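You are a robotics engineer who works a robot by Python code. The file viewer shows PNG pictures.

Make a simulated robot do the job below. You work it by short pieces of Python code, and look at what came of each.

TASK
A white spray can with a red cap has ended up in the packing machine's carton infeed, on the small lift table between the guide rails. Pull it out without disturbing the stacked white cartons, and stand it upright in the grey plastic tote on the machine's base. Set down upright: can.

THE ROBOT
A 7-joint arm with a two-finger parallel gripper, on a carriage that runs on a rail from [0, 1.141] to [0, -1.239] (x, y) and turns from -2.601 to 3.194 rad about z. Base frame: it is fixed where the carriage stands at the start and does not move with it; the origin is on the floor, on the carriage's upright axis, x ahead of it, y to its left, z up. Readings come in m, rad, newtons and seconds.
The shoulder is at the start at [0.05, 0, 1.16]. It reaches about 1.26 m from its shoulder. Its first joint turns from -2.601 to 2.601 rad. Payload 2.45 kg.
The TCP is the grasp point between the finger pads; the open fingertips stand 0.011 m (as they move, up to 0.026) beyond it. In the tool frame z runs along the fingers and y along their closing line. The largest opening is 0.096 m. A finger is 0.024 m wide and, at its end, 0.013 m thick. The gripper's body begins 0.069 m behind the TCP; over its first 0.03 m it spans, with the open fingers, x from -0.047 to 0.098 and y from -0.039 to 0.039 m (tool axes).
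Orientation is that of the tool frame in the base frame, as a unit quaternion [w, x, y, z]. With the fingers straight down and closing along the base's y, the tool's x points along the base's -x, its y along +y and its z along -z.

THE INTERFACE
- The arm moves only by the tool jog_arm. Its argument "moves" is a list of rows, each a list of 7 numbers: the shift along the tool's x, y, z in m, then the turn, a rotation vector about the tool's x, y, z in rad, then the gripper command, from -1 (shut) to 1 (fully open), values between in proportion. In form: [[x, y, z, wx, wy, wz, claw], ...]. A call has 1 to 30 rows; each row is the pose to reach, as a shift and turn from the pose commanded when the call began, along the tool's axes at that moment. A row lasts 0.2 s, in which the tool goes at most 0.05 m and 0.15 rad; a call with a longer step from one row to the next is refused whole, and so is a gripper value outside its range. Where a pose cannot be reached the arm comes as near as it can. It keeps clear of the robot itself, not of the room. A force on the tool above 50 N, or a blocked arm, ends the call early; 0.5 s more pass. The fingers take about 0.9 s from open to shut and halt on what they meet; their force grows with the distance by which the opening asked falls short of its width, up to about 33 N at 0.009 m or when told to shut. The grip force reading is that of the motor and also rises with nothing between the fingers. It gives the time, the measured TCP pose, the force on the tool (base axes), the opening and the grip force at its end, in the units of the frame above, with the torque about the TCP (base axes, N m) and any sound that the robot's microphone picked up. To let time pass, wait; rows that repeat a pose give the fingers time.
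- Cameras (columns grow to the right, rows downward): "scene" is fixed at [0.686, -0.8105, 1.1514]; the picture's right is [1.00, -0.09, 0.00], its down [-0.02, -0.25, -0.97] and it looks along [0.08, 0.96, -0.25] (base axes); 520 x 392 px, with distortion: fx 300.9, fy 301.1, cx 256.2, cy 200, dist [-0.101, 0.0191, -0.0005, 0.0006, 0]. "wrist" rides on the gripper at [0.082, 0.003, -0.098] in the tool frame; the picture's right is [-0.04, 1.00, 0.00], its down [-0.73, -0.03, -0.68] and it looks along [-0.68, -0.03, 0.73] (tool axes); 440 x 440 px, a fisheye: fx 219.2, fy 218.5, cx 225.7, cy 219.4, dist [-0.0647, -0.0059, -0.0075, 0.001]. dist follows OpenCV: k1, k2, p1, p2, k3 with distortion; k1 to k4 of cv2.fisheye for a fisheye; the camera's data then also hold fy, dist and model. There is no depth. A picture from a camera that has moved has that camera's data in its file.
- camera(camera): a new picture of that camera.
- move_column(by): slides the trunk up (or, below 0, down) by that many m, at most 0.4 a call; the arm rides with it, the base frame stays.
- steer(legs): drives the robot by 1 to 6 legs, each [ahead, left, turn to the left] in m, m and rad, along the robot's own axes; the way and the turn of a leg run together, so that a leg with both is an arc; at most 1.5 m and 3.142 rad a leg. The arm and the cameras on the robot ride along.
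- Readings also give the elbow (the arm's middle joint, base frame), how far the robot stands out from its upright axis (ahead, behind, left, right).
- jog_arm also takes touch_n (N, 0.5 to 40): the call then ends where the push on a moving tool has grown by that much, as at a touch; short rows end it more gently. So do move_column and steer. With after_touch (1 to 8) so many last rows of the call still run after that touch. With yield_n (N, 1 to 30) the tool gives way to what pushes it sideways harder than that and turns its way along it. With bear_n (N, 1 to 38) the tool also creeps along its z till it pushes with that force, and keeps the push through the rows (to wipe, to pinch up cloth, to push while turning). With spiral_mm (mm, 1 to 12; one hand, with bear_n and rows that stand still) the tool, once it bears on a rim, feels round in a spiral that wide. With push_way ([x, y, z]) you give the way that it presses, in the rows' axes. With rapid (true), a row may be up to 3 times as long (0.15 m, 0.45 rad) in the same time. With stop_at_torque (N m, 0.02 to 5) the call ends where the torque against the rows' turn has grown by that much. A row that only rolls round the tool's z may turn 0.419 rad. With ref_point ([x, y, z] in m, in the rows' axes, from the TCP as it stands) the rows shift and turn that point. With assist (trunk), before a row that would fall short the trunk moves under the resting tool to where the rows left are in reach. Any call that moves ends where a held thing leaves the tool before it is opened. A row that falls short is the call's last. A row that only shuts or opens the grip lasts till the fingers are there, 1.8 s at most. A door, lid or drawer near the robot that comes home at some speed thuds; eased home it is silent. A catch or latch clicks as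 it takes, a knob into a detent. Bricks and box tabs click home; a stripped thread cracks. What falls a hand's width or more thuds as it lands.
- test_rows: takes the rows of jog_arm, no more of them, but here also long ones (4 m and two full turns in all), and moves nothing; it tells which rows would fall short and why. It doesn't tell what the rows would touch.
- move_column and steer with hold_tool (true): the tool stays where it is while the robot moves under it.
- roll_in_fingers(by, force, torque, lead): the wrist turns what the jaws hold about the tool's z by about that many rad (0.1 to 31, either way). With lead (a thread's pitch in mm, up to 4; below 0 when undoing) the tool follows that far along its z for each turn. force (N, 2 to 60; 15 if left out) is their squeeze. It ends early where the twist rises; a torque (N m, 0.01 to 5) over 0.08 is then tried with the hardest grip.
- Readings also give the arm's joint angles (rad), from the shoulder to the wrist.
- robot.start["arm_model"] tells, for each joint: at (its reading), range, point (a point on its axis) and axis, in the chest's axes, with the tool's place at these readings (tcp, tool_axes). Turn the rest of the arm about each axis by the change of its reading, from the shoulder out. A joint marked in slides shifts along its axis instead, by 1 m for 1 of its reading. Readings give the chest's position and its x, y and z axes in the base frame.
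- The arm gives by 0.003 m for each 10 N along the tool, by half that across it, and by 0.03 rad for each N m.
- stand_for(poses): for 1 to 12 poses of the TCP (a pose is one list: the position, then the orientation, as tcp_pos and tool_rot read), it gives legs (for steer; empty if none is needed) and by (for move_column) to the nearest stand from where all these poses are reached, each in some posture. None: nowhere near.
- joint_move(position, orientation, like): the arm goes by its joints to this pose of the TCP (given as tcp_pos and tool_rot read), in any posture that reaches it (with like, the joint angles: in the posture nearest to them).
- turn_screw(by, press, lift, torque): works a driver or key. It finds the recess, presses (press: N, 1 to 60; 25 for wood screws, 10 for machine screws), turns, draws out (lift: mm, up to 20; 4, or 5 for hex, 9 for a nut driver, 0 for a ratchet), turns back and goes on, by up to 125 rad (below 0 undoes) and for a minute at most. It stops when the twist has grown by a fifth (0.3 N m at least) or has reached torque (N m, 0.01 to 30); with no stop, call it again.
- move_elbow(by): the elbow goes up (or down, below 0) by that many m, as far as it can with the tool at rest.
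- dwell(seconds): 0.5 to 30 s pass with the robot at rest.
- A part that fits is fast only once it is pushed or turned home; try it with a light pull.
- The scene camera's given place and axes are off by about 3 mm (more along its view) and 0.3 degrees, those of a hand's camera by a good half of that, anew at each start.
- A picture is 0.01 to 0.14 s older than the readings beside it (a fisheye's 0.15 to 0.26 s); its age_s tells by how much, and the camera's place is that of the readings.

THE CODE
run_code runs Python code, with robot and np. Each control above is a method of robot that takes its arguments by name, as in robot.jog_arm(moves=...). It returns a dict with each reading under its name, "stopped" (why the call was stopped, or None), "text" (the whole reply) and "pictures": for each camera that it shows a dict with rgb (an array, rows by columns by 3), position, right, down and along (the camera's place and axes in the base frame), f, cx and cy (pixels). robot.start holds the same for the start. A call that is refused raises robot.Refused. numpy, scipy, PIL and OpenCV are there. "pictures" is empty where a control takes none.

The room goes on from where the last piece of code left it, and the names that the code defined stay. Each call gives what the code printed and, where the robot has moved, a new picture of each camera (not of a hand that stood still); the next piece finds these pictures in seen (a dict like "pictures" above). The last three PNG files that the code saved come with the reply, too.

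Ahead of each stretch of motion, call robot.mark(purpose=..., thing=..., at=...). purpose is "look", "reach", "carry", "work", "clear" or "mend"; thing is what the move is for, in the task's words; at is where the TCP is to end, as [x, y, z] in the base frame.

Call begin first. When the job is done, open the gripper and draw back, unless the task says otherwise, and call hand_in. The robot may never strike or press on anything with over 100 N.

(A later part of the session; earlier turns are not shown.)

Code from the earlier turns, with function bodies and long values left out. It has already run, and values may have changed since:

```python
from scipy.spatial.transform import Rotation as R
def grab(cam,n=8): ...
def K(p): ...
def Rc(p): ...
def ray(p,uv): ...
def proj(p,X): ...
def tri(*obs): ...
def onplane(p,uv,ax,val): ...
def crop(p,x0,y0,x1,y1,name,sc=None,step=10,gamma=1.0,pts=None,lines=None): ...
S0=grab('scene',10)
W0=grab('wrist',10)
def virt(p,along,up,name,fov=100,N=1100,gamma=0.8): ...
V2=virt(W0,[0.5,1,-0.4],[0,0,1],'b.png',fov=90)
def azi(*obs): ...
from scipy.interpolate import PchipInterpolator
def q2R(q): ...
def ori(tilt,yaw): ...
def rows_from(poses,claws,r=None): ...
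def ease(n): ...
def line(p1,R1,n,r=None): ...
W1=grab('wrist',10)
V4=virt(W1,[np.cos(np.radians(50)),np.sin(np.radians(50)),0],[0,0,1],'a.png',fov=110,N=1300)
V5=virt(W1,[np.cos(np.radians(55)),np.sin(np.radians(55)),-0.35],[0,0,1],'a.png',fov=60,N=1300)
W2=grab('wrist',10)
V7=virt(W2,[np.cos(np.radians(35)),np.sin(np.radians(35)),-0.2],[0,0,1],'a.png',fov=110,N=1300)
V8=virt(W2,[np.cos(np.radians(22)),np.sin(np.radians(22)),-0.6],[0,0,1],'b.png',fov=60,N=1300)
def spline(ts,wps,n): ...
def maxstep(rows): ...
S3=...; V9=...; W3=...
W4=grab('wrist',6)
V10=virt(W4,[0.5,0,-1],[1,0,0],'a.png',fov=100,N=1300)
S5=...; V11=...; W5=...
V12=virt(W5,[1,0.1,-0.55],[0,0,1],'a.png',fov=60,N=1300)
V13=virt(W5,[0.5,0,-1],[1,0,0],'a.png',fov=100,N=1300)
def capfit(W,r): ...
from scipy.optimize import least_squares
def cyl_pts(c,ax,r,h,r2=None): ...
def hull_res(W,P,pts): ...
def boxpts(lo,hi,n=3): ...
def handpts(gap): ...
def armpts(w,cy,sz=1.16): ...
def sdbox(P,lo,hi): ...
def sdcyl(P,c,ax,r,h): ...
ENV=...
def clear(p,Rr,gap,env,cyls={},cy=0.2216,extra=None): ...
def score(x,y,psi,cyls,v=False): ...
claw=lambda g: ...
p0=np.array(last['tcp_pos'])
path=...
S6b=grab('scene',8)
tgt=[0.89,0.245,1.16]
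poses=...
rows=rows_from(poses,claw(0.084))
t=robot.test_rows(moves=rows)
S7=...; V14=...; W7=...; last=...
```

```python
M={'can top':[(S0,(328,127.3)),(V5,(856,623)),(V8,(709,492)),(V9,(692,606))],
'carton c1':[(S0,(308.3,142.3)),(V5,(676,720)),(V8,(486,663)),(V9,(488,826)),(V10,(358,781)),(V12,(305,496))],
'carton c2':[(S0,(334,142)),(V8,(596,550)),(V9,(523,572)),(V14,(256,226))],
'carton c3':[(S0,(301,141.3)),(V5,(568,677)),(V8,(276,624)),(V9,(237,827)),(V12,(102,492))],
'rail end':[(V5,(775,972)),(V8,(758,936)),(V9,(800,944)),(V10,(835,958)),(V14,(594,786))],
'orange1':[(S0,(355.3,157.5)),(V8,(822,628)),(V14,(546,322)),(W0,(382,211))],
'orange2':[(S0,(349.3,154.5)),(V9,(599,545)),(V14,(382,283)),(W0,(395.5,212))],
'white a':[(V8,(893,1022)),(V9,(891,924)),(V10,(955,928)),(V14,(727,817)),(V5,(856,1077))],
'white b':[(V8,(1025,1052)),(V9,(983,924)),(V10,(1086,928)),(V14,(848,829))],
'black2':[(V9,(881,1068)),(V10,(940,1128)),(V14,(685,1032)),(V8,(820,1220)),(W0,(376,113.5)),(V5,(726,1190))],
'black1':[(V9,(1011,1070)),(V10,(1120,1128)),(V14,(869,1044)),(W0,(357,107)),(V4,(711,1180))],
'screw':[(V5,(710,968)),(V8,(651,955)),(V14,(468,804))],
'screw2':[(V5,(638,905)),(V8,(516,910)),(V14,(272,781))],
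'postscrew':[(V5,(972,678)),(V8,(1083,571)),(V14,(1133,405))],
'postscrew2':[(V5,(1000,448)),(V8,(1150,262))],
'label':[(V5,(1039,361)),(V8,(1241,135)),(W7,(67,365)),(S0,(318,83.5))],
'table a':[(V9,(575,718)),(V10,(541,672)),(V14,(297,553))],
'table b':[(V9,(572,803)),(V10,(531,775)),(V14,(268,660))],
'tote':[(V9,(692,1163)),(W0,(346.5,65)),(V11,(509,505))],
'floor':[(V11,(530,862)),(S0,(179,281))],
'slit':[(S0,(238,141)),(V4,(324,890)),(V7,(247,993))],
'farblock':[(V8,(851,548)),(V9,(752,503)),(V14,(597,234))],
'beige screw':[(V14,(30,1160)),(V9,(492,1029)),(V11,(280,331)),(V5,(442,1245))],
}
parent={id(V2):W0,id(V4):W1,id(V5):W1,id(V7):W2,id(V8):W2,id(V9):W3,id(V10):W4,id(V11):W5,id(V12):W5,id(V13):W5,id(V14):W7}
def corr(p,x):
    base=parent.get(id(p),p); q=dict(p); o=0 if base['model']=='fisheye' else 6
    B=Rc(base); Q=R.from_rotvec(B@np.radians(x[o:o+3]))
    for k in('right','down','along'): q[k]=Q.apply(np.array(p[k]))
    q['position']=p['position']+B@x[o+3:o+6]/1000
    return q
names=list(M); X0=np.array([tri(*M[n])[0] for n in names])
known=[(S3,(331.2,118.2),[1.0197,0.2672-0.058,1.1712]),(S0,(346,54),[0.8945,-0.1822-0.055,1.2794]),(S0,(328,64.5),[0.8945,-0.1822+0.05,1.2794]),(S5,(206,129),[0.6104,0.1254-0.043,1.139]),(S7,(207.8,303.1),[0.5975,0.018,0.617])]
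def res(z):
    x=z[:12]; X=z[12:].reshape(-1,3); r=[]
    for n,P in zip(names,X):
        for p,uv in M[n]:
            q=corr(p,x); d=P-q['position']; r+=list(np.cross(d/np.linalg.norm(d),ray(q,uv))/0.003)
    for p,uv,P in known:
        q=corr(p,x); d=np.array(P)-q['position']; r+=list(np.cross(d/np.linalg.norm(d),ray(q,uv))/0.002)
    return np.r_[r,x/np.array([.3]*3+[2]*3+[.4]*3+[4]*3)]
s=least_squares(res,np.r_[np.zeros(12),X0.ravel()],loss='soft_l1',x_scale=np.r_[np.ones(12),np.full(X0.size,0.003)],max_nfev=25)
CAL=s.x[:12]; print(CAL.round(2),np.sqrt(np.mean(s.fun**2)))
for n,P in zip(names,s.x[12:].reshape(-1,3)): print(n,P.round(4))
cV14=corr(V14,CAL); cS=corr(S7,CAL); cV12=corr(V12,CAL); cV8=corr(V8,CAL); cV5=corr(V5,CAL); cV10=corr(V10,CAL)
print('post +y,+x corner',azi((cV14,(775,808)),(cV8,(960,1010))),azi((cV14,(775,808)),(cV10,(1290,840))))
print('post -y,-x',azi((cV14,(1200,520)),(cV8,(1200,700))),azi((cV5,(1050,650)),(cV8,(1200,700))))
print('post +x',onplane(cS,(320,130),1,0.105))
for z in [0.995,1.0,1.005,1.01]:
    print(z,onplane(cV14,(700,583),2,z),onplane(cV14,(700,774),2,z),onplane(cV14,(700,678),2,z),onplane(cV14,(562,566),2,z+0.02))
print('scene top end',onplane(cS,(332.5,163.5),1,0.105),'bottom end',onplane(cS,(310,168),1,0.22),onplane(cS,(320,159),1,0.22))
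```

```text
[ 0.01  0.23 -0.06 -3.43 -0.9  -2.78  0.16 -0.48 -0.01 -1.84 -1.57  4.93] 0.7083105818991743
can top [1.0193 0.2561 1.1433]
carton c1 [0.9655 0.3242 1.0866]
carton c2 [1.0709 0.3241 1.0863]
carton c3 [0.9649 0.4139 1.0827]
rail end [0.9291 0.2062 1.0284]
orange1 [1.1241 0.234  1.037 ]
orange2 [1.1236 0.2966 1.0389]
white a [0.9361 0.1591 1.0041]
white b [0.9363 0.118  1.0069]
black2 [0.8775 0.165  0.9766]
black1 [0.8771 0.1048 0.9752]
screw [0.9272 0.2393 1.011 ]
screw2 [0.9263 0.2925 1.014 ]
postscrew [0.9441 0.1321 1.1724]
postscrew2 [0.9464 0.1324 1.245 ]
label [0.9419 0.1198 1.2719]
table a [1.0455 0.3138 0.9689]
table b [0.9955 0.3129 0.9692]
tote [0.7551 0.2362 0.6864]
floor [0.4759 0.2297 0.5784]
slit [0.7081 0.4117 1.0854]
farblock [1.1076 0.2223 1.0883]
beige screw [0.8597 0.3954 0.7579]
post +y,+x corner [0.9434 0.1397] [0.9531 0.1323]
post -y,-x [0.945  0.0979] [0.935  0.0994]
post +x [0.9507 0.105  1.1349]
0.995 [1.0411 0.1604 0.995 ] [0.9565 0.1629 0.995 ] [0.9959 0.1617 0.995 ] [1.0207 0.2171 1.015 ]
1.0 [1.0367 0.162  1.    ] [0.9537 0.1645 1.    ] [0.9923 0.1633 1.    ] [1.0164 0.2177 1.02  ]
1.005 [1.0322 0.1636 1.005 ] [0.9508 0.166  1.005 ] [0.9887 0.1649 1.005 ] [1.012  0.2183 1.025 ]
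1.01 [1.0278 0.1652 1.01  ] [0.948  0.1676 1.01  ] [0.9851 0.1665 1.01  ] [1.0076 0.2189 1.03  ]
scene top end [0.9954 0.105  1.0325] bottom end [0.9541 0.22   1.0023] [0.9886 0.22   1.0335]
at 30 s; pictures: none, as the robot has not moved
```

```python
ENV2={'post':([0.937,0.096,0.9],[0.953,0.14,1.345]),'lever':([0.925,0.085,1.275],[0.955,0.168,1.335]),'rail':([0.926,0.205,0.95],[0.941,0.5,1.03]),'white':([0.9,0.115,0.9],[0.938,0.205,1.006]),
'belt':([0.85,-0.1,0.8],[1.12,0.5,0.97]),'cartons':([0.964,0.323,0.96],[1.073,0.42,1.088]),'farblock':([1.105,0.215,0.9],[1.16,0.32,1.38]),'magpost':([0.885,0.38,0.7],[0.91,0.5,1.33]),'mag':([0.5,0.365,0.75],[0.8,0.8,1.6]),'wall':([1.13,-0.3,0.7],[1.3,0.5,1.5])}
def ori3(t,y,r): return ori(0,y)*R.from_euler('x',r,degrees=True)*R.from_euler('y',-t,degrees=True)
print(np.allclose(ori3(20,30,0).as_matrix(),ori(20,30).as_matrix()), ori3(-8,90,12).apply([0,0,1]),ori3(-8,90,-12).apply([0,0,1]))
def spline3(ts,wps,n):
    f=PchipInterpolator(ts,np.array(wps,float),axis=0)
    return [(v[:3],ori3(*v[3:6])) for v in f(np.minimum(ease(n),1))]
ro=12 if ori3(-8,90,12).apply([0,0,1])[0]<0 else -12
Rg=ori3(-8,90,ro); A=np.array([0.99,0.174,1.002]); G1=A-Rg.apply([0,0,0.008]); PG=A-Rg.apply([0,0,0.075]); print(G1,PG)
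print(clear(G1,Rg,0.08,ENV2)[:5])
poses=spline3([0,0.35,0.65,1],[[*last['tcp_pos'],0,0,0],[0.98,0.262,1.155,0,30,0],[1.012,0.24,1.135,-3,75,ro*0.6],[*PG,-8,90,ro]],19)
for p,Rr in poses: print(p.round(3),[(round(d,3),k,e) for d,k,e in clear(p,Rr,0.084,ENV2)[:2]])
rows=rows_from(poses,claw(0.084)); print(maxstep(rows)); t=robot.test_rows(moves=rows); print(t['text'])
ok=min(clear(p,Rr,0.084,ENV2)[0][0] for p,Rr in poses)>0.014
if ok and 'every row' in t['text'] and maxstep(rows)[1]<0.15:
    robot.mark(purpose="mend",thing="spray can",at=list(PG))
    last=robot.jog_arm(moves=rows); print(last['text'])
    W8=grab('wrist',10); S8=grab('scene',8)
    V15=virt(corr(W8,CAL),[0,0.001,-1],[0,1,0],'a.png',fov=90,N=1300,gamma=0.7)
    crop(S8,260,60,400,200,'b.png',gamma=0.8)
```

```text
True [ 0.20588831 -0.1391731  -0.96862834] [-0.20588831 -0.1391731  -0.96862834]
[0.99164711 0.17511338 1.00974903] [1.00544162 0.18443798 1.07464713]
[(np.float64(-0.0018361578840144221), 'fing', 'white'), (np.float64(0.0115980716849865), 'fing', 'belt'), (np.float64(0.0173771194131003), 'fing', 'rail'), (np.float64(0.018375527106771216), 'knuck', 'rail'), (np.float64(0.0210033983674206), 'fing', 'post')]
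[0.899 0.249 1.158] [(np.float64(0.043), 'body', 'lever'), (np.float64(0.049), 'arm', 'lever')]
[0.91  0.252 1.158] [(np.float64(0.046), 'body', 'lever'), (np.float64(0.05), 'arm', 'lever')]
[0.922 0.255 1.158] [(np.float64(0.048), 'body', 'lever'), (np.float64(0.052), 'arm', 'lever')]
[0.936 0.258 1.157] [(np.float64(0.047), 'body', 'lever'), (np.float64(0.053), 'knuck', 'post')]
[0.951 0.26  1.157] [(np.float64(0.047), 'body', 'lever'), (np.float64(0.055), 'knuck', 'post')]
[0.965 0.261 1.156] [(np.float64(0.046), 'body', 'lever'), (np.float64(0.054), 'fing', 'cartons')]
[0.977 0.262 1.155] [(np.float64(0.045), 'cam', 'lever'), (np.float64(0.047), 'body', 'lever')]
[0.987 0.261 1.154] [(np.float64(0.025), 'cam', 'lever'), (np.float64(0.052), 'fing', 'cartons')]
[0.997 0.257 1.15 ] [(np.float64(0.004), 'cam', 'lever'), (np.float64(0.032), 'cam', 'post')]
[1.006 0.252 1.145] [(np.float64(0.004), 'cam', 'lever'), (np.float64(0.026), 'cam', 'post')]
[1.011 0.245 1.139] [(np.float64(0.021), 'arm', 'farblock'), (np.float64(0.021), 'cam', 'lever')]
[1.012 0.238 1.133] [(np.float64(0.014), 'arm', 'farblock'), (np.float64(0.023), 'knuck', 'farblock')]
[1.012 0.23  1.125] [(np.float64(0.01), 'arm', 'farblock'), (np.float64(0.022), 'knuck', 'farblock')]
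[1.012 0.221 1.116] [(np.float64(0.008), 'arm', 'farblock'), (np.float64(0.023), 'knuck', 'farblock')]
[1.011 0.212 1.106] [(np.float64(0.006), 'arm', 'farblock'), (np.float64(0.024), 'knuck', 'farblock')]
[1.01  0.204 1.096] [(np.float64(0.006), 'arm', 'farblock'), (np.float64(0.023), 'arm', 'lever')]
[1.008 0.196 1.087] [(np.float64(0.006), 'arm', 'farblock'), (np.float64(0.019), 'arm', 'lever')]
[1.007 0.189 1.08 ] [(np.float64(0.006), 'arm', 'farblock'), (np.float64(0.015), 'arm', 'lever')]
[1.005 0.184 1.075] [(np.float64(0.007), 'arm', 'farblock'), (np.float64(0.012), 'arm', 'lever')]
(np.float64(0.01457956994791318), 0.22217604769777274)
every row is in reach
at 30 s; pictures: scene, wrist
```

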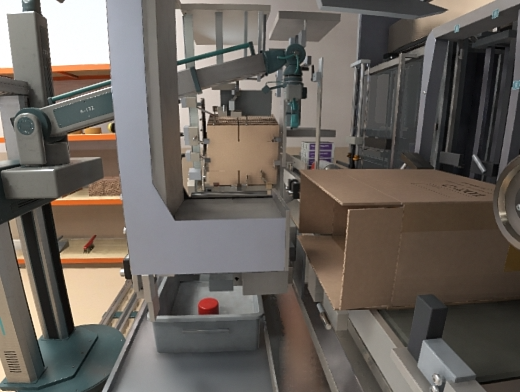

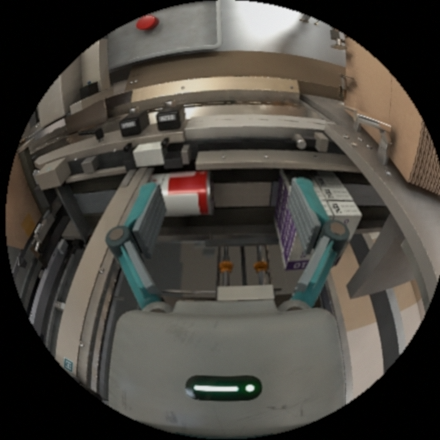

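```python
ro=-8
PG=np.array([1.0,0.198,1.075])
poses=spline3([0,0.33,0.55,0.8,1],[[*last['tcp_pos'],0,0,0],[0.985,0.278,1.14,0,30,0],[1.012,0.272,1.13,0,55,0],[1.008,0.232,1.112,-4,80,-4],[*PG,-8,90,ro]],18)
for p,Rr in poses: print(p.round(3),[(round(float(d),3),k,e) for d,k,e in clear(p,Rr,0.084,ENV2)[:2]])
rows=rows_from(poses,claw(0.084)); print(maxstep(rows)); t=robot.test_rows(moves=rows); print(t['text'])
ok=min(clear(p,Rr,0.084,ENV2)[0][0] for p,Rr in poses)>0.018
if ok and 'every row' in t['text'] and maxstep(rows)[1]<0.15:
    robot.mark(purpose="mend",thing="spray can",at=list(PG))
    last=robot.jog_arm(moves=rows); print(last['text'])
    W8=grab('wrist',10); S8=grab('scene',8)
    V15=virt(corr(W8,CAL),[0,0.001,-1],[0,1,0],'a.png',fov=90,N=1300,gamma=0.7)
    crop(S8,260,60,400,200,'b.png',gamma=0.8)
```

```text
[0.901 0.251 1.156] [(0.045, 'body', 'lever'), (0.05, 'arm', 'lever')]
[0.914 0.256 1.154] [(0.05, 'body', 'lever'), (0.054, 'arm', 'lever')]
[0.929 0.262 1.152] [(0.054, 'body', 'lever'), (0.056, 'knuck', 'magpost')]
[0.945 0.269 1.149] [(0.05, 'fing', 'cartons'), (0.054, 'knuck', 'magpost')]
[0.962 0.274 1.146] [(0.043, 'fing', 'cartons'), (0.054, 'knuck', 'magpost')]
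[0.977 0.277 1.142] [(0.039, 'fing', 'cartons'), (0.056, 'arm', 'mag')]
[0.989 0.278 1.139] [(0.036, 'fing', 'cartons'), (0.046, 'cam', 'lever')]
[1.001 0.277 1.136] [(0.033, 'fing', 'cartons'), (0.034, 'cam', 'lever')]
[1.01  0.274 1.133] [(0.025, 'cam', 'lever'), (0.03, 'fing', 'cartons')]
[1.012 0.27  1.129] [(0.025, 'cam', 'lever'), (0.029, 'fing', 'cartons')]
[1.011 0.261 1.124] [(0.021, 'cam', 'lever'), (0.029, 'knuck', 'farblock')]
[1.01  0.248 1.12 ] [(0.025, 'cam', 'post'), (0.026, 'cam', 'lever')]
[1.008 0.235 1.114] [(0.026, 'cam', 'post'), (0.029, 'knuck', 'farblock')]
[1.007 0.225 1.107] [(0.03, 'knuck', 'farblock'), (0.03, 'arm', 'farblock')]
[1.005 0.216 1.098] [(0.029, 'arm', 'farblock'), (0.032, 'knuck', 'farblock')]
[1.003 0.209 1.089] [(0.028, 'arm', 'farblock'), (0.029, 'arm', 'lever')]
[1.001 0.202 1.081] [(0.026, 'arm', 'lever'), (0.027, 'arm', 'farblock')]
[1.    0.198 1.075] [(0.025, 'arm', 'lever'), (0.027, 'arm', 'farblock')]
(np.float64(0.017875386046970365), 0.15078251926966427)
every row is in reach
at 30 s; pictures: scene, wrist
```

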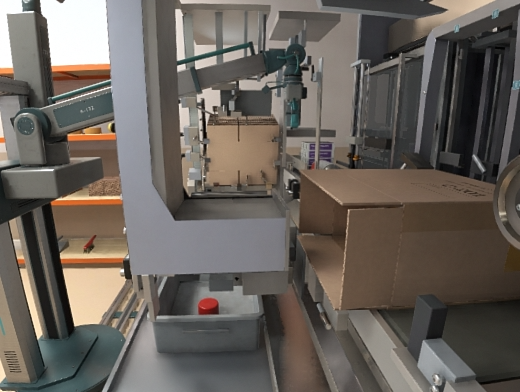

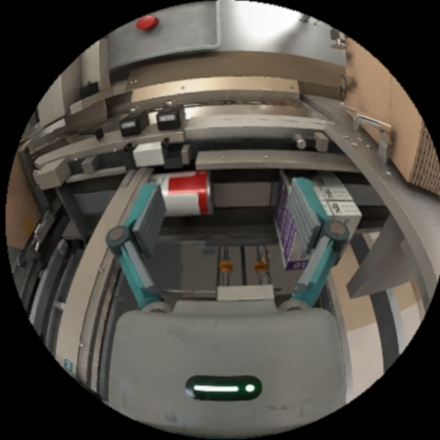

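```python
poses=spline3([0,0.33,0.55,0.8,1],[[*last['tcp_pos'],0,0,0],[0.985,0.278,1.14,0,30,0],[1.012,0.272,1.13,0,55,0],[1.008,0.232,1.112,-4,80,-4],[*PG,-8,90,ro]],20)
rows=rows_from(poses,claw(0.084))
robot.mark(purpose="mend",thing="spray can",at=list(PG))
last=robot.jog_arm(moves=rows); print(last['text']); r8=last
W8=grab('wrist',10); S8=grab('scene',8)
V15=virt(corr(W8,CAL),[0,0.001,-1],[0,1,0],'a.png',fov=90,N=1300,gamma=0.7)
crop(S8,260,60,400,200,'b.png',gamma=0.8)
```

```text
clock: 34.8
tcp_pos: [1.0003, 0.1975, 1.0764]
tool_rot: [0.099, 0.707, -0.7, -0.001]
force: [0.0, 0.5, -0.8]
moment: [-0.01, 0.02, 0.01]
finger_gap: 0.0837
finger_force: 0.1
joint angles: [-0.007, 1.702, 0.265, 0.265, -0.143, -1.841, -1.602]
elbow: [0.9291, 0.2268, 1.2757]
joints allow a turn about the tool's z of: [4.538, -1.396]
trunk travel left (down, up): [-0.665, 0.045]
robot x, y, heading: [-0.0008, 0.2194, -0.006]
stands out: [1.073, 0.218, 1.129, 1.671]
chest position: [0.0004, 0.2216, 1.1599]
chest axes: [[1.0, 0.0, 0.0], [0.0, 1.0, 0.0], [0.0, 0.0, 1.0]]
at 35 s; pictures: scene, wrist, a.png, b.png
```

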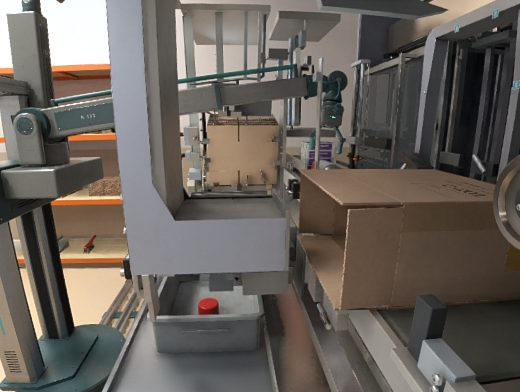

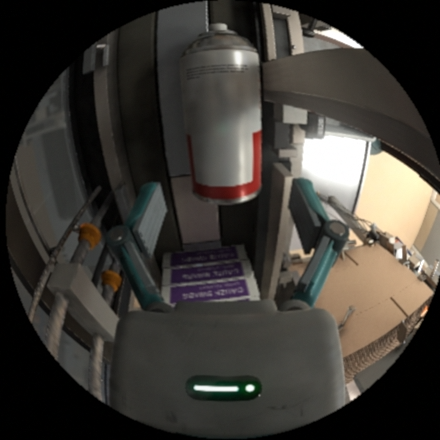

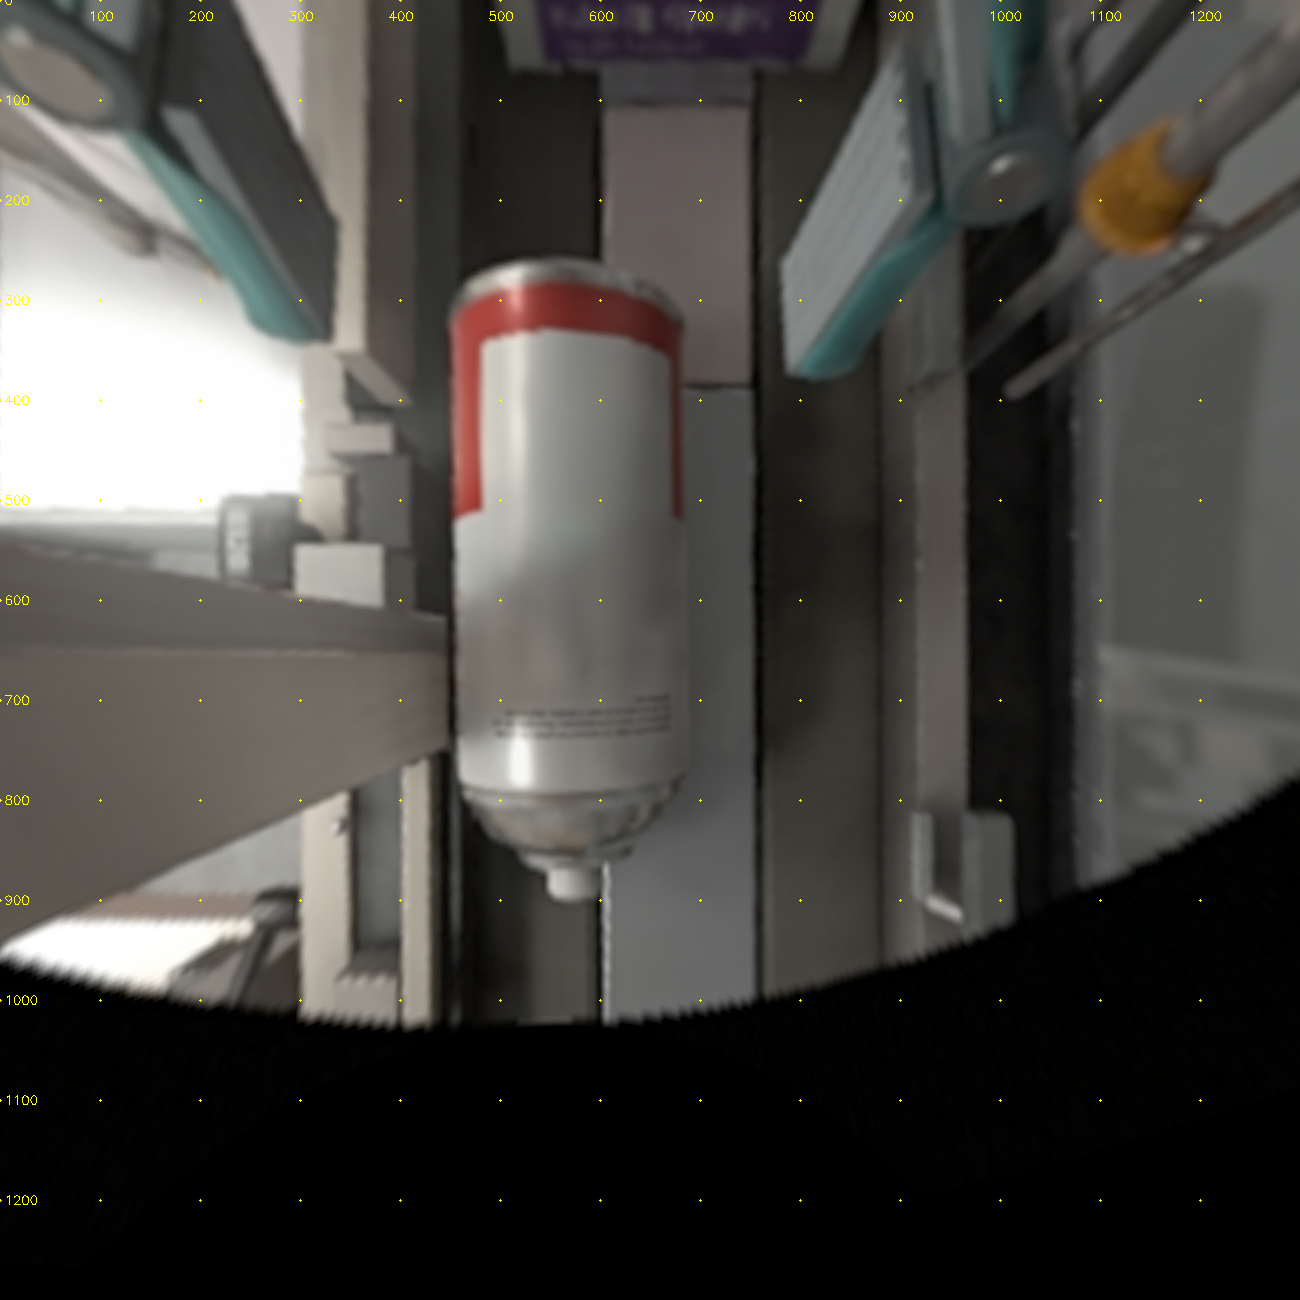

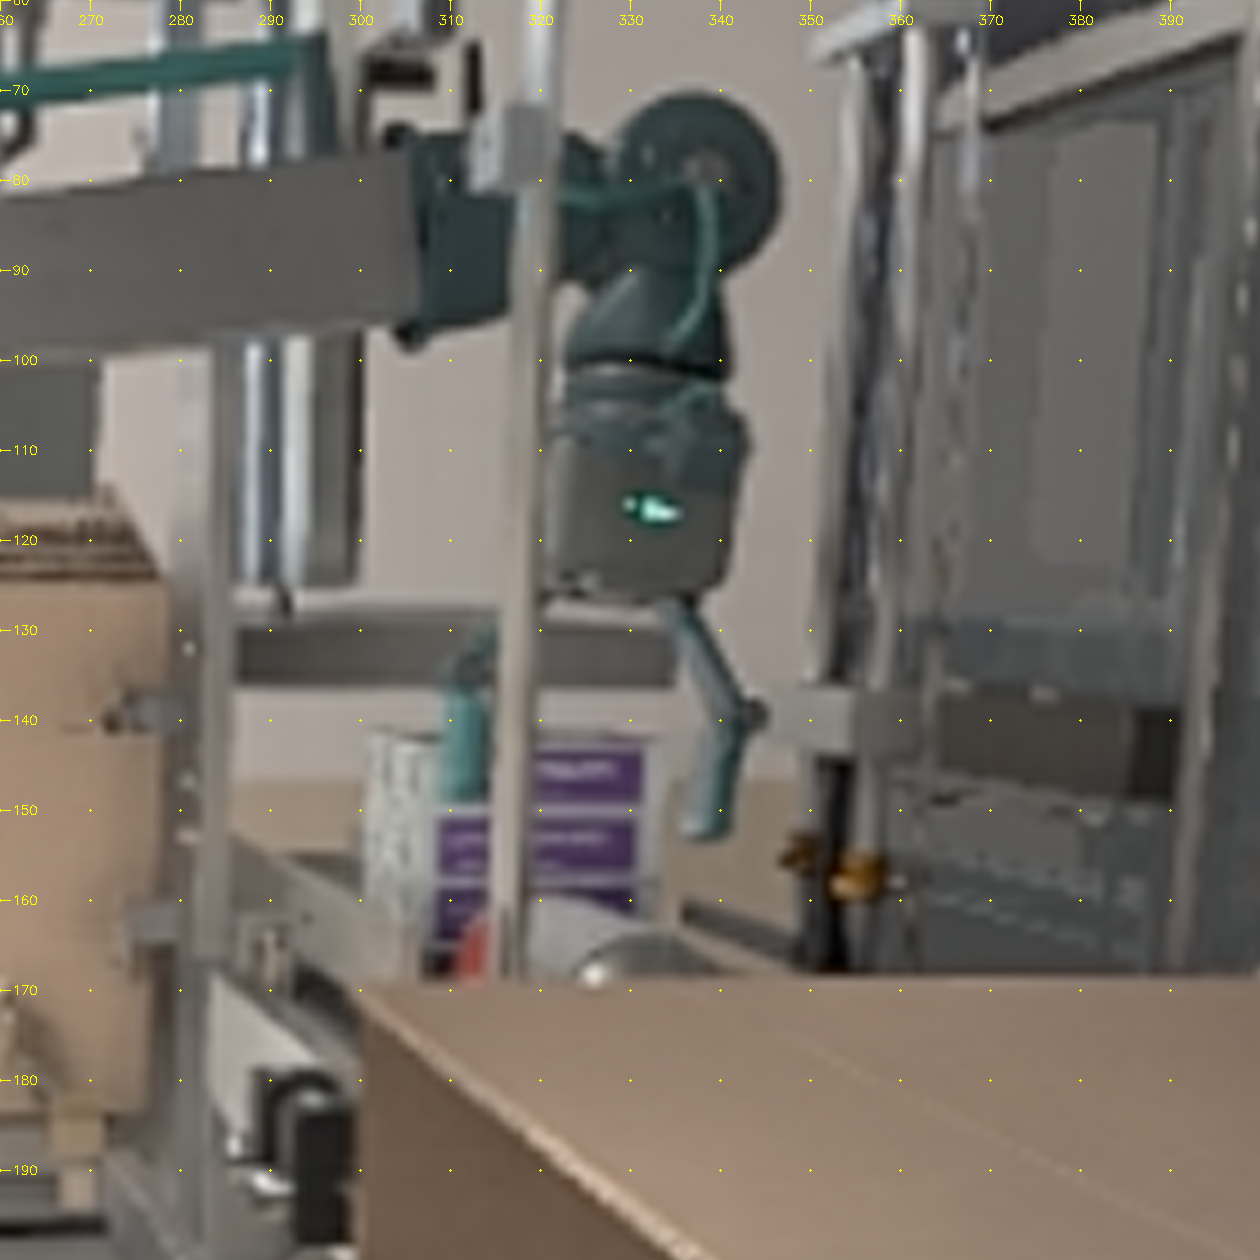

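```python
print(V15['position'])
def axis_from_edges(V,a,b,r,axdir):
    da,db=ray(V,a),ray(V,b); ax=np.array(axdir,float)
    pa=da-ax*(da@ax); pb=db-ax*(db@ax); pa/=np.linalg.norm(pa); pb/=np.linalg.norm(pb)
    h=np.arccos(pa@pb)/2; m=(pa+pb)/np.linalg.norm(pa+pb)
    return (V['position']+m*r/np.sin(h)).round(4)
for r in(0.0325,0.033,0.034):
    print(r,axis_from_edges(V15,(451,340),(682,340),r,[0,1,0]),axis_from_edges(V15,(458,760),(689,760),r,[0,1,0]))
print('bottom',onplane(V15,(555,257),2,1.034),'top rim',onplane(V15,(560,790),2,1.034),'valve',onplane(V15,(575,852),2,1.016),'nozzle',onplane(V15,(575,900),2,1.008))
print('rail end',onplane(V15,(365,347),2,1.0284),onplane(V15,(334,347),2,1.0284))
print('white',onplane(V15,(384,546),2,1.005),tri((V15,(384,546)),(cV14,(727,817))))
print('small',tri((V15,(392,424)),(cV14,(622,797))),'dark',tri((V15,(409,456)),(cV14,(648,790))))
print('post',azi((V15,(300,653)),(cV14,(775,808))),azi((V15,(300,653)),(cS,(320,130))),azi((V15,(100,565)),(cV14,(775,808))),azi((V15,(100,900)),(cS,(320,130))))
print('finger tips',onplane(V15,(330,338),2,1.0764-0.015+0.006),onplane(V15,(787,373),2,1.0764-0.015-0.006))
```

```text
[1.01524595 0.12823817 1.18639872]
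0.0325 [0.9919 0.1282 0.9993] [0.9939 0.1282 0.9994]
0.033 [0.9916 0.1282 0.9964] [0.9936 0.1282 0.9965]
0.034 [0.9908 0.1282 0.9906] [0.9929 0.1282 0.9908]
bottom [0.993  0.2206 1.034 ] top rim [0.9941 0.0956 1.034 ] valve [0.9956 0.0755 1.016 ] nozzle [0.9947 0.0598 1.008 ]
rail end [0.9459 0.2021 1.0284] [0.9384 0.2021 1.0284]
white [0.941  0.1574 1.005 ] (array([0.939 , 0.1572, 1.0013]), [np.float64(3.6), np.float64(3.2)])
small (array([0.9415, 0.1918, 1.0018]), [np.float64(3.3), np.float64(3.0)]) dark (array([0.9458, 0.1831, 1.0004]), [np.float64(3.5), np.float64(3.1)])
post [0.9588 0.1279] [0.9573 0.1278] [0.9439 0.1394] [0.9486 0.098 ]
finger tips [0.9566 0.1855 1.0674] [1.0429 0.1842 1.0554]
at 35 s; pictures: none, as the robot has not moved
```

```python
ENV2['white']=([0.9,0.115,0.9],[0.945,0.2,1.001]); ENV2['rail']=([0.93,0.202,0.95],[0.946,0.5,1.03]); ENV2['rib']=([0.94,0.1,0.9],[0.958,0.129,1.345])
G1=np.array([0.9965,0.172,1.009]); ro=-12
poses=spline3([0,0.4,1],[[*last['tcp_pos'],-8,90,-8],[1.0045,0.176,1.051,-8,90,-10],[*G1,-8,90,ro]],10)
for p,Rr in poses: print(p.round(3),[(round(float(d),3),k,e) for d,k,e in clear(p,Rr,0.078,ENV2,{'can':(np.array([0.9925,0.2206,1.0]),np.array([0,-1.,0]),0.033,0.125)})[:4]])
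rows=rows_from(poses,claw(0.078)); t=robot.test_rows(moves=rows); print(t['text'])
robot.mark(purpose="mend",thing="spray can",at=list(G1))
last=robot.jog_arm(moves=rows,touch_n=6); print(last['text'])
if not last['stopped']:
    last=robot.jog_arm(moves=[[0]*6+[-1]]); print(last['text'])
r9=last
W9=grab('wrist',8); S9=grab('scene',6)
V16=virt(corr(W9,CAL),[0,0.3,-1],[0,1,0],'a.png',fov=100,N=1300,gamma=0.7)
crop(S9,260,60,400,200,'b.png',gamma=0.8)
```

```text
[1.001 0.194 1.073] [(0.021, 'arm', 'lever'), (0.025, 'arm', 'farblock'), (0.033, 'fing', 'rail'), (0.034, 'fing', 'can')]
[1.003 0.188 1.068] [(0.015, 'arm', 'lever'), (0.022, 'arm', 'farblock'), (0.028, 'fing', 'rail'), (0.031, 'fing', 'can')]
[1.004 0.181 1.061] [(0.009, 'arm', 'lever'), (0.019, 'arm', 'farblock'), (0.025, 'fing', 'rail'), (0.025, 'fing', 'can')]
[1.004 0.177 1.053] [(0.005, 'arm', 'lever'), (0.018, 'arm', 'farblock'), (0.018, 'fing', 'can'), (0.022, 'fing', 'rail')]
[1.004 0.175 1.044] [(0.004, 'arm', 'lever'), (0.012, 'fing', 'can'), (0.017, 'arm', 'farblock'), (0.019, 'fing', 'rail')]
[1.003 0.174 1.035] [(0.003, 'arm', 'lever'), (0.007, 'fing', 'can'), (0.017, 'arm', 'farblock'), (0.019, 'fing', 'rail')]
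[1.002 0.173 1.027] [(0.004, 'fing', 'can'), (0.01, 'arm', 'lever'), (0.018, 'arm', 'farblock'), (0.018, 'fing', 'white')]
[1.    0.172 1.019] [(0.003, 'fing', 'can'), (0.011, 'fing', 'white'), (0.017, 'arm', 'lever'), (0.018, 'fing', 'rail')]
[0.998 0.172 1.013] [(0.003, 'fing', 'can'), (0.005, 'fing', 'white'), (0.014, 'fing', 'belt'), (0.018, 'fing', 'rail')]
[0.996 0.172 1.009] [(0.001, 'fing', 'white'), (0.004, 'fing', 'can'), (0.01, 'fing', 'belt'), (0.018, 'knuck', 'rail')]
every row is in reach
clock: 38.3
tcp_pos: [0.9976, 0.172, 1.0109]
tool_rot: [0.122, 0.706, -0.697, -0.023]
force: [1.3, -1.3, 1.6]
moment: [-0.01, 0.09, -0.03]
finger_gap: 0.0779
finger_force: 0.7
joint angles: [0.019, 1.632, 0.267, 0.267, -0.148, -1.833, -1.627]
elbow: [0.9405, 0.2069, 1.2125]
joints allow a turn about the tool's z of: [4.538, -1.222]
trunk travel left (down, up): [-0.665, 0.045]
robot x, y, heading: [-0.0008, 0.2194, -0.006]
stands out: [1.085, 0.219, 1.129, 1.671]
chest position: [0.0003, 0.2216, 1.16]
chest axes: [[1.0, 0.0, 0.0], [0.0, 1.0, 0.0], [0.0, 0.0, 1.0]]
clock: 39.5
tcp_pos: [0.9945, 0.1734, 1.0099]
tool_rot: [0.124, 0.706, -0.697, -0.026]
force: [-2.5, -0.3, 1.5]
mean force: [-0.91, 0.31, 2.33]
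moment: [0.03, 0.12, 0.0]
finger_gap: 0.0654
finger_force: 32.4
joint angles: [0.019, 1.63, 0.267, 0.267, -0.148, -1.841, -1.628]
elbow: [0.94, 0.205, 1.2131]
joints allow a turn about the tool's z of: [4.538, -1.222]
trunk travel left (down, up): [-0.665, 0.045]
robot x, y, heading: [-0.0008, 0.2194, -0.006]
stands out: [1.086, 0.218, 1.129, 1.671]
chest position: [0.0, 0.2217, 1.1599]
chest axes: [[1.0, 0.0, 0.0004], [0.0, 1.0, 0.0], [-0.0004, 0.0, 1.0]]
at 40 s; pictures: scene, wrist, a.png, b.png
```

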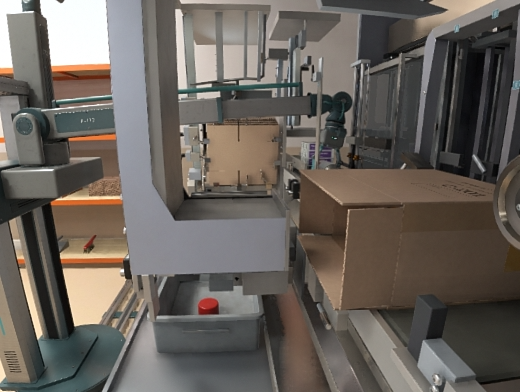

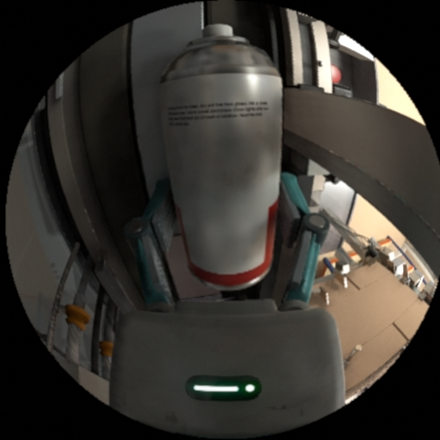

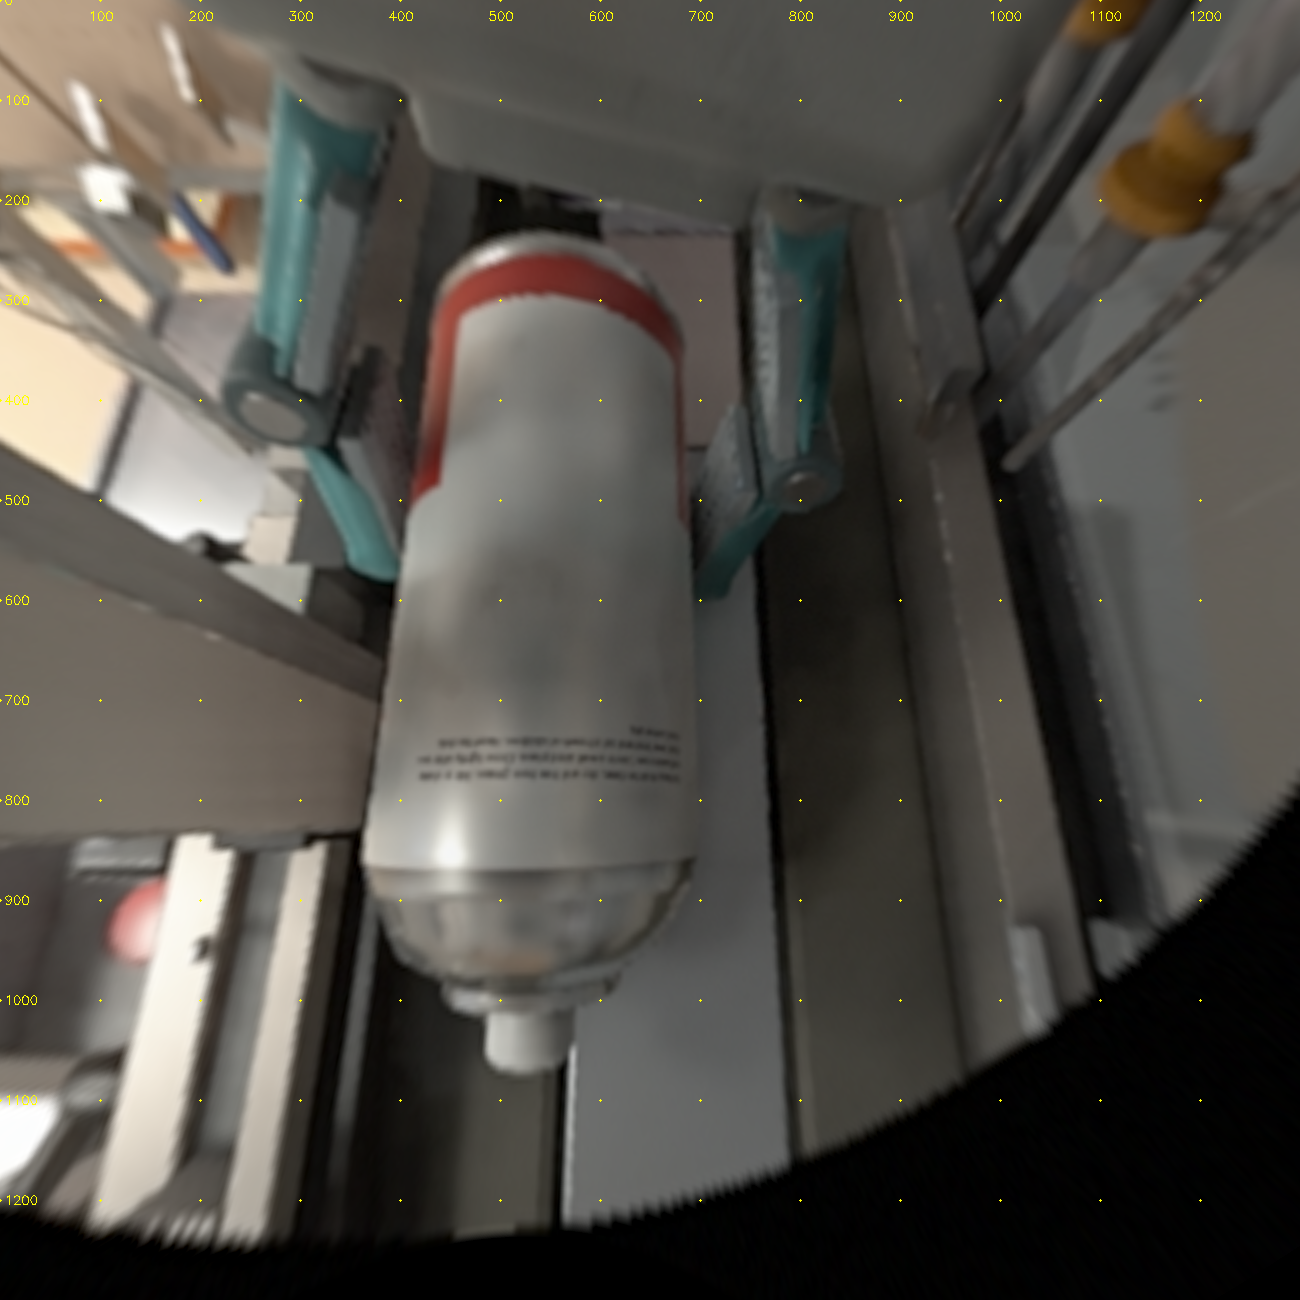

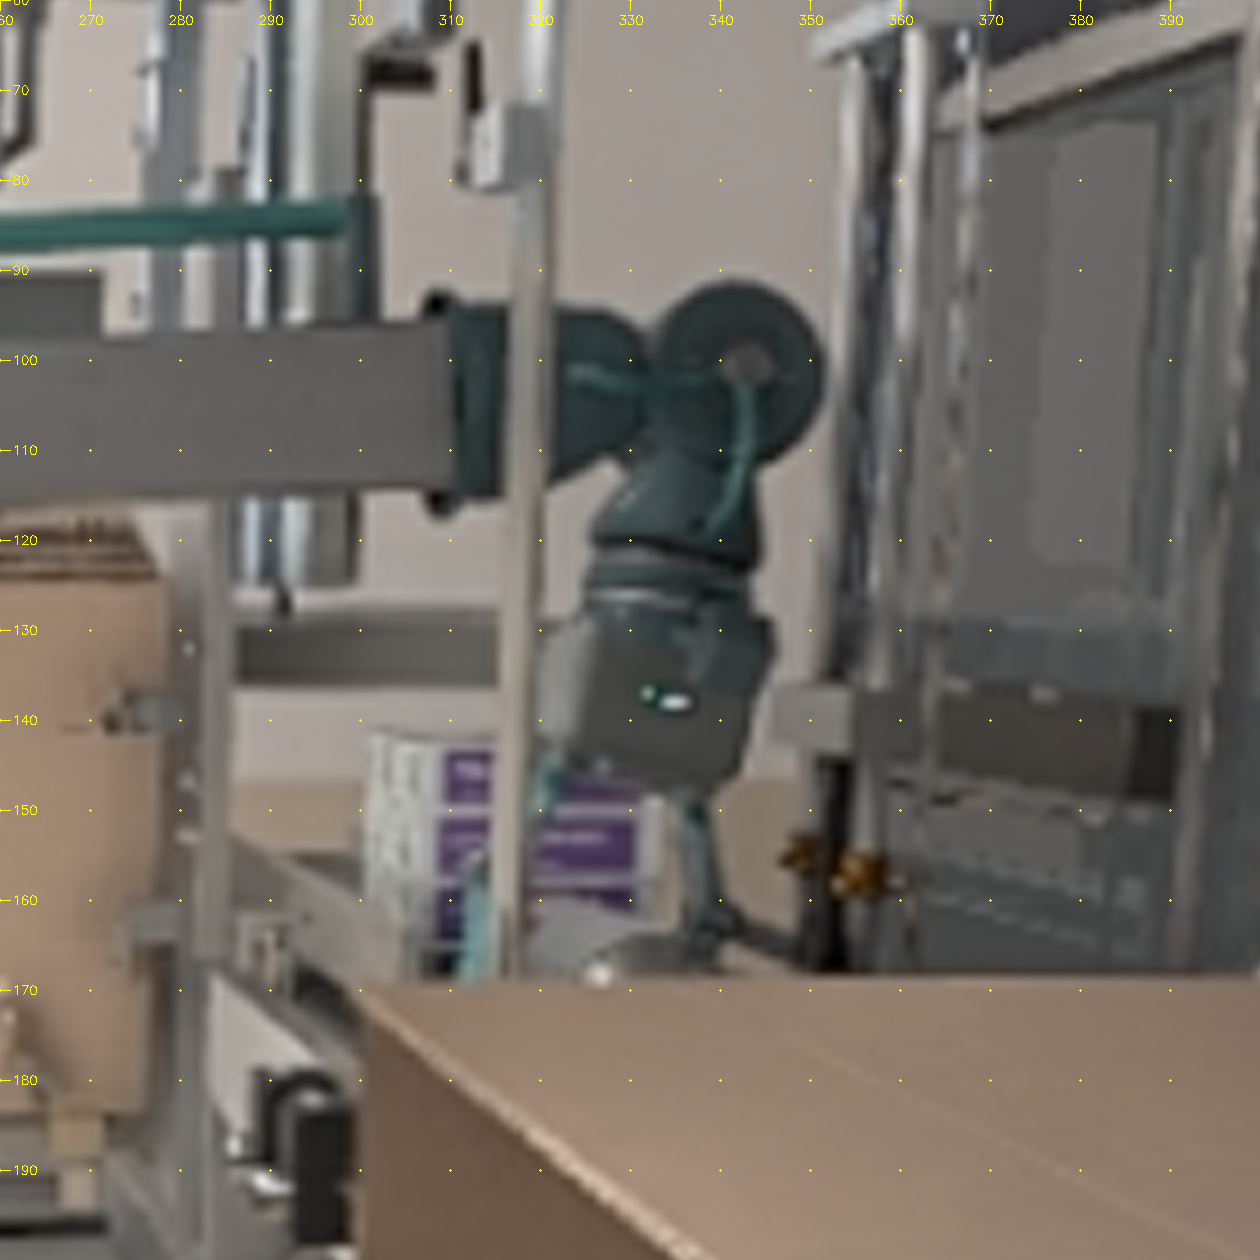

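```python
p9=np.array(r9['tcp_pos']); R9=q2R(r9['tool_rot'])
ca=axis_from_edges(V16,(432,380),(682,380),0.0325,[0,1,0]); cb=axis_from_edges(V16,(367,820),(697,820),0.0325,[0,1,0]); print(ca,cb)
print('bottom',onplane(V16,(545,232),2,1.034),'rim',onplane(V16,(520,870),2,1.034))
Bt=R9.inv().apply(np.array([0.9935,0.2206,1.001])-p9); At=R9.inv().apply([0,-1,0]); print(Bt,At)
def canpts(B,a): return np.vstack([cyl_pts(B,a,0.0335,0.125)[::5],cyl_pts(B+0.04*a,a,0.0335,0.045)[::5],cyl_pts(B+0.145*a,a,0.018,0.017,0.008)[::10]])
CT=canpts(Bt,At)
tgt=[1.012,0.222,1.075]
poses=spline3([0,0.35,1],[[*p9,-8,90,-12],[1.004,0.18,1.03,-8,90,-10],[*tgt,-6,90,-3]],8)
for p,Rr in poses: print(p.round(3),[(round(float(d),3),k,e) for d,k,e in clear(p,Rr,0.066,ENV2,extra=p+Rr.apply(CT))[:4]])
rows=rows_from(poses,-1)
robot.mark(purpose="mend",thing="spray can",at=tgt)
last=robot.jog_arm(moves=rows); print(last['text']); r10=last
W10=grab('wrist',8); S10=grab('scene',6)
crop(S10,260,60,400,200,'b.png',gamma=0.8)
```

```text
[0.9951 0.1027 0.9962] [0.9961 0.1027 0.9993]
bottom [0.9969 0.2198 1.034 ] rim [1.0002 0.0949 1.034 ]
[-0.04798164 -0.00080505  0.00227237] [ 0.99031788 -0.00207238  0.13880278]
[0.997 0.174 1.014] [(0.002, 'can', 'belt'), (0.002, 'fing', 'white'), (0.006, 'can', 'rib'), (0.009, 'can', 'post')]
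[1.    0.176 1.02 ] [(0.008, 'can', 'belt'), (0.008, 'can', 'rib'), (0.009, 'fing', 'white'), (0.013, 'can', 'post')]
[1.004 0.18  1.029] [(0.01, 'arm', 'lever'), (0.012, 'can', 'rib'), (0.016, 'fing', 'rail'), (0.016, 'arm', 'farblock')]
[1.007 0.186 1.04 ] [(0.013, 'arm', 'lever'), (0.014, 'fing', 'rail'), (0.015, 'can', 'rib'), (0.018, 'arm', 'farblock')]
[1.009 0.195 1.05 ] [(0.015, 'fing', 'rail'), (0.018, 'can', 'rib'), (0.02, 'arm', 'lever'), (0.021, 'arm', 'farblock')]
[1.011 0.206 1.061] [(0.02, 'can', 'rib'), (0.022, 'fing', 'rail'), (0.025, 'can', 'post'), (0.026, 'arm', 'farblock')]
[1.012 0.215 1.07 ] [(0.023, 'can', 'rib'), (0.026, 'can', 'post'), (0.028, 'fing', 'rail'), (0.03, 'arm', 'farblock')]
[1.012 0.222 1.075] [(0.026, 'can', 'rib'), (0.027, 'can', 'post'), (0.032, 'fing', 'rail'), (0.034, 'arm', 'farblock')]
clock: 41.6
tcp_pos: [1.0138, 0.221, 1.0736]
tool_rot: [0.053, 0.707, -0.705, 0.021]
force: [0.0, 0.1, -2.7]
moment: [0.07, -0.02, 0.0]
finger_gap: 0.0654
finger_force: 32.3
joint angles: [-0.023, 1.703, 0.262, 0.262, -0.106, -1.751, -1.566]
elbow: [0.9223, 0.239, 1.2747]
joints allow a turn about the tool's z of: [4.538, -1.396]
trunk travel left (down, up): [-0.665, 0.045]
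robot x, y, heading: [-0.0008, 0.2194, -0.006]
stands out: [1.068, 0.219, 1.129, 1.671]
chest position: [0.0008, 0.2216, 1.1599]
chest axes: [[1.0, 0.0, -0.0004], [0.0, 1.0, 0.0], [0.0004, 0.0, 1.0]]
at 42 s; pictures: scene, wrist, b.png
```

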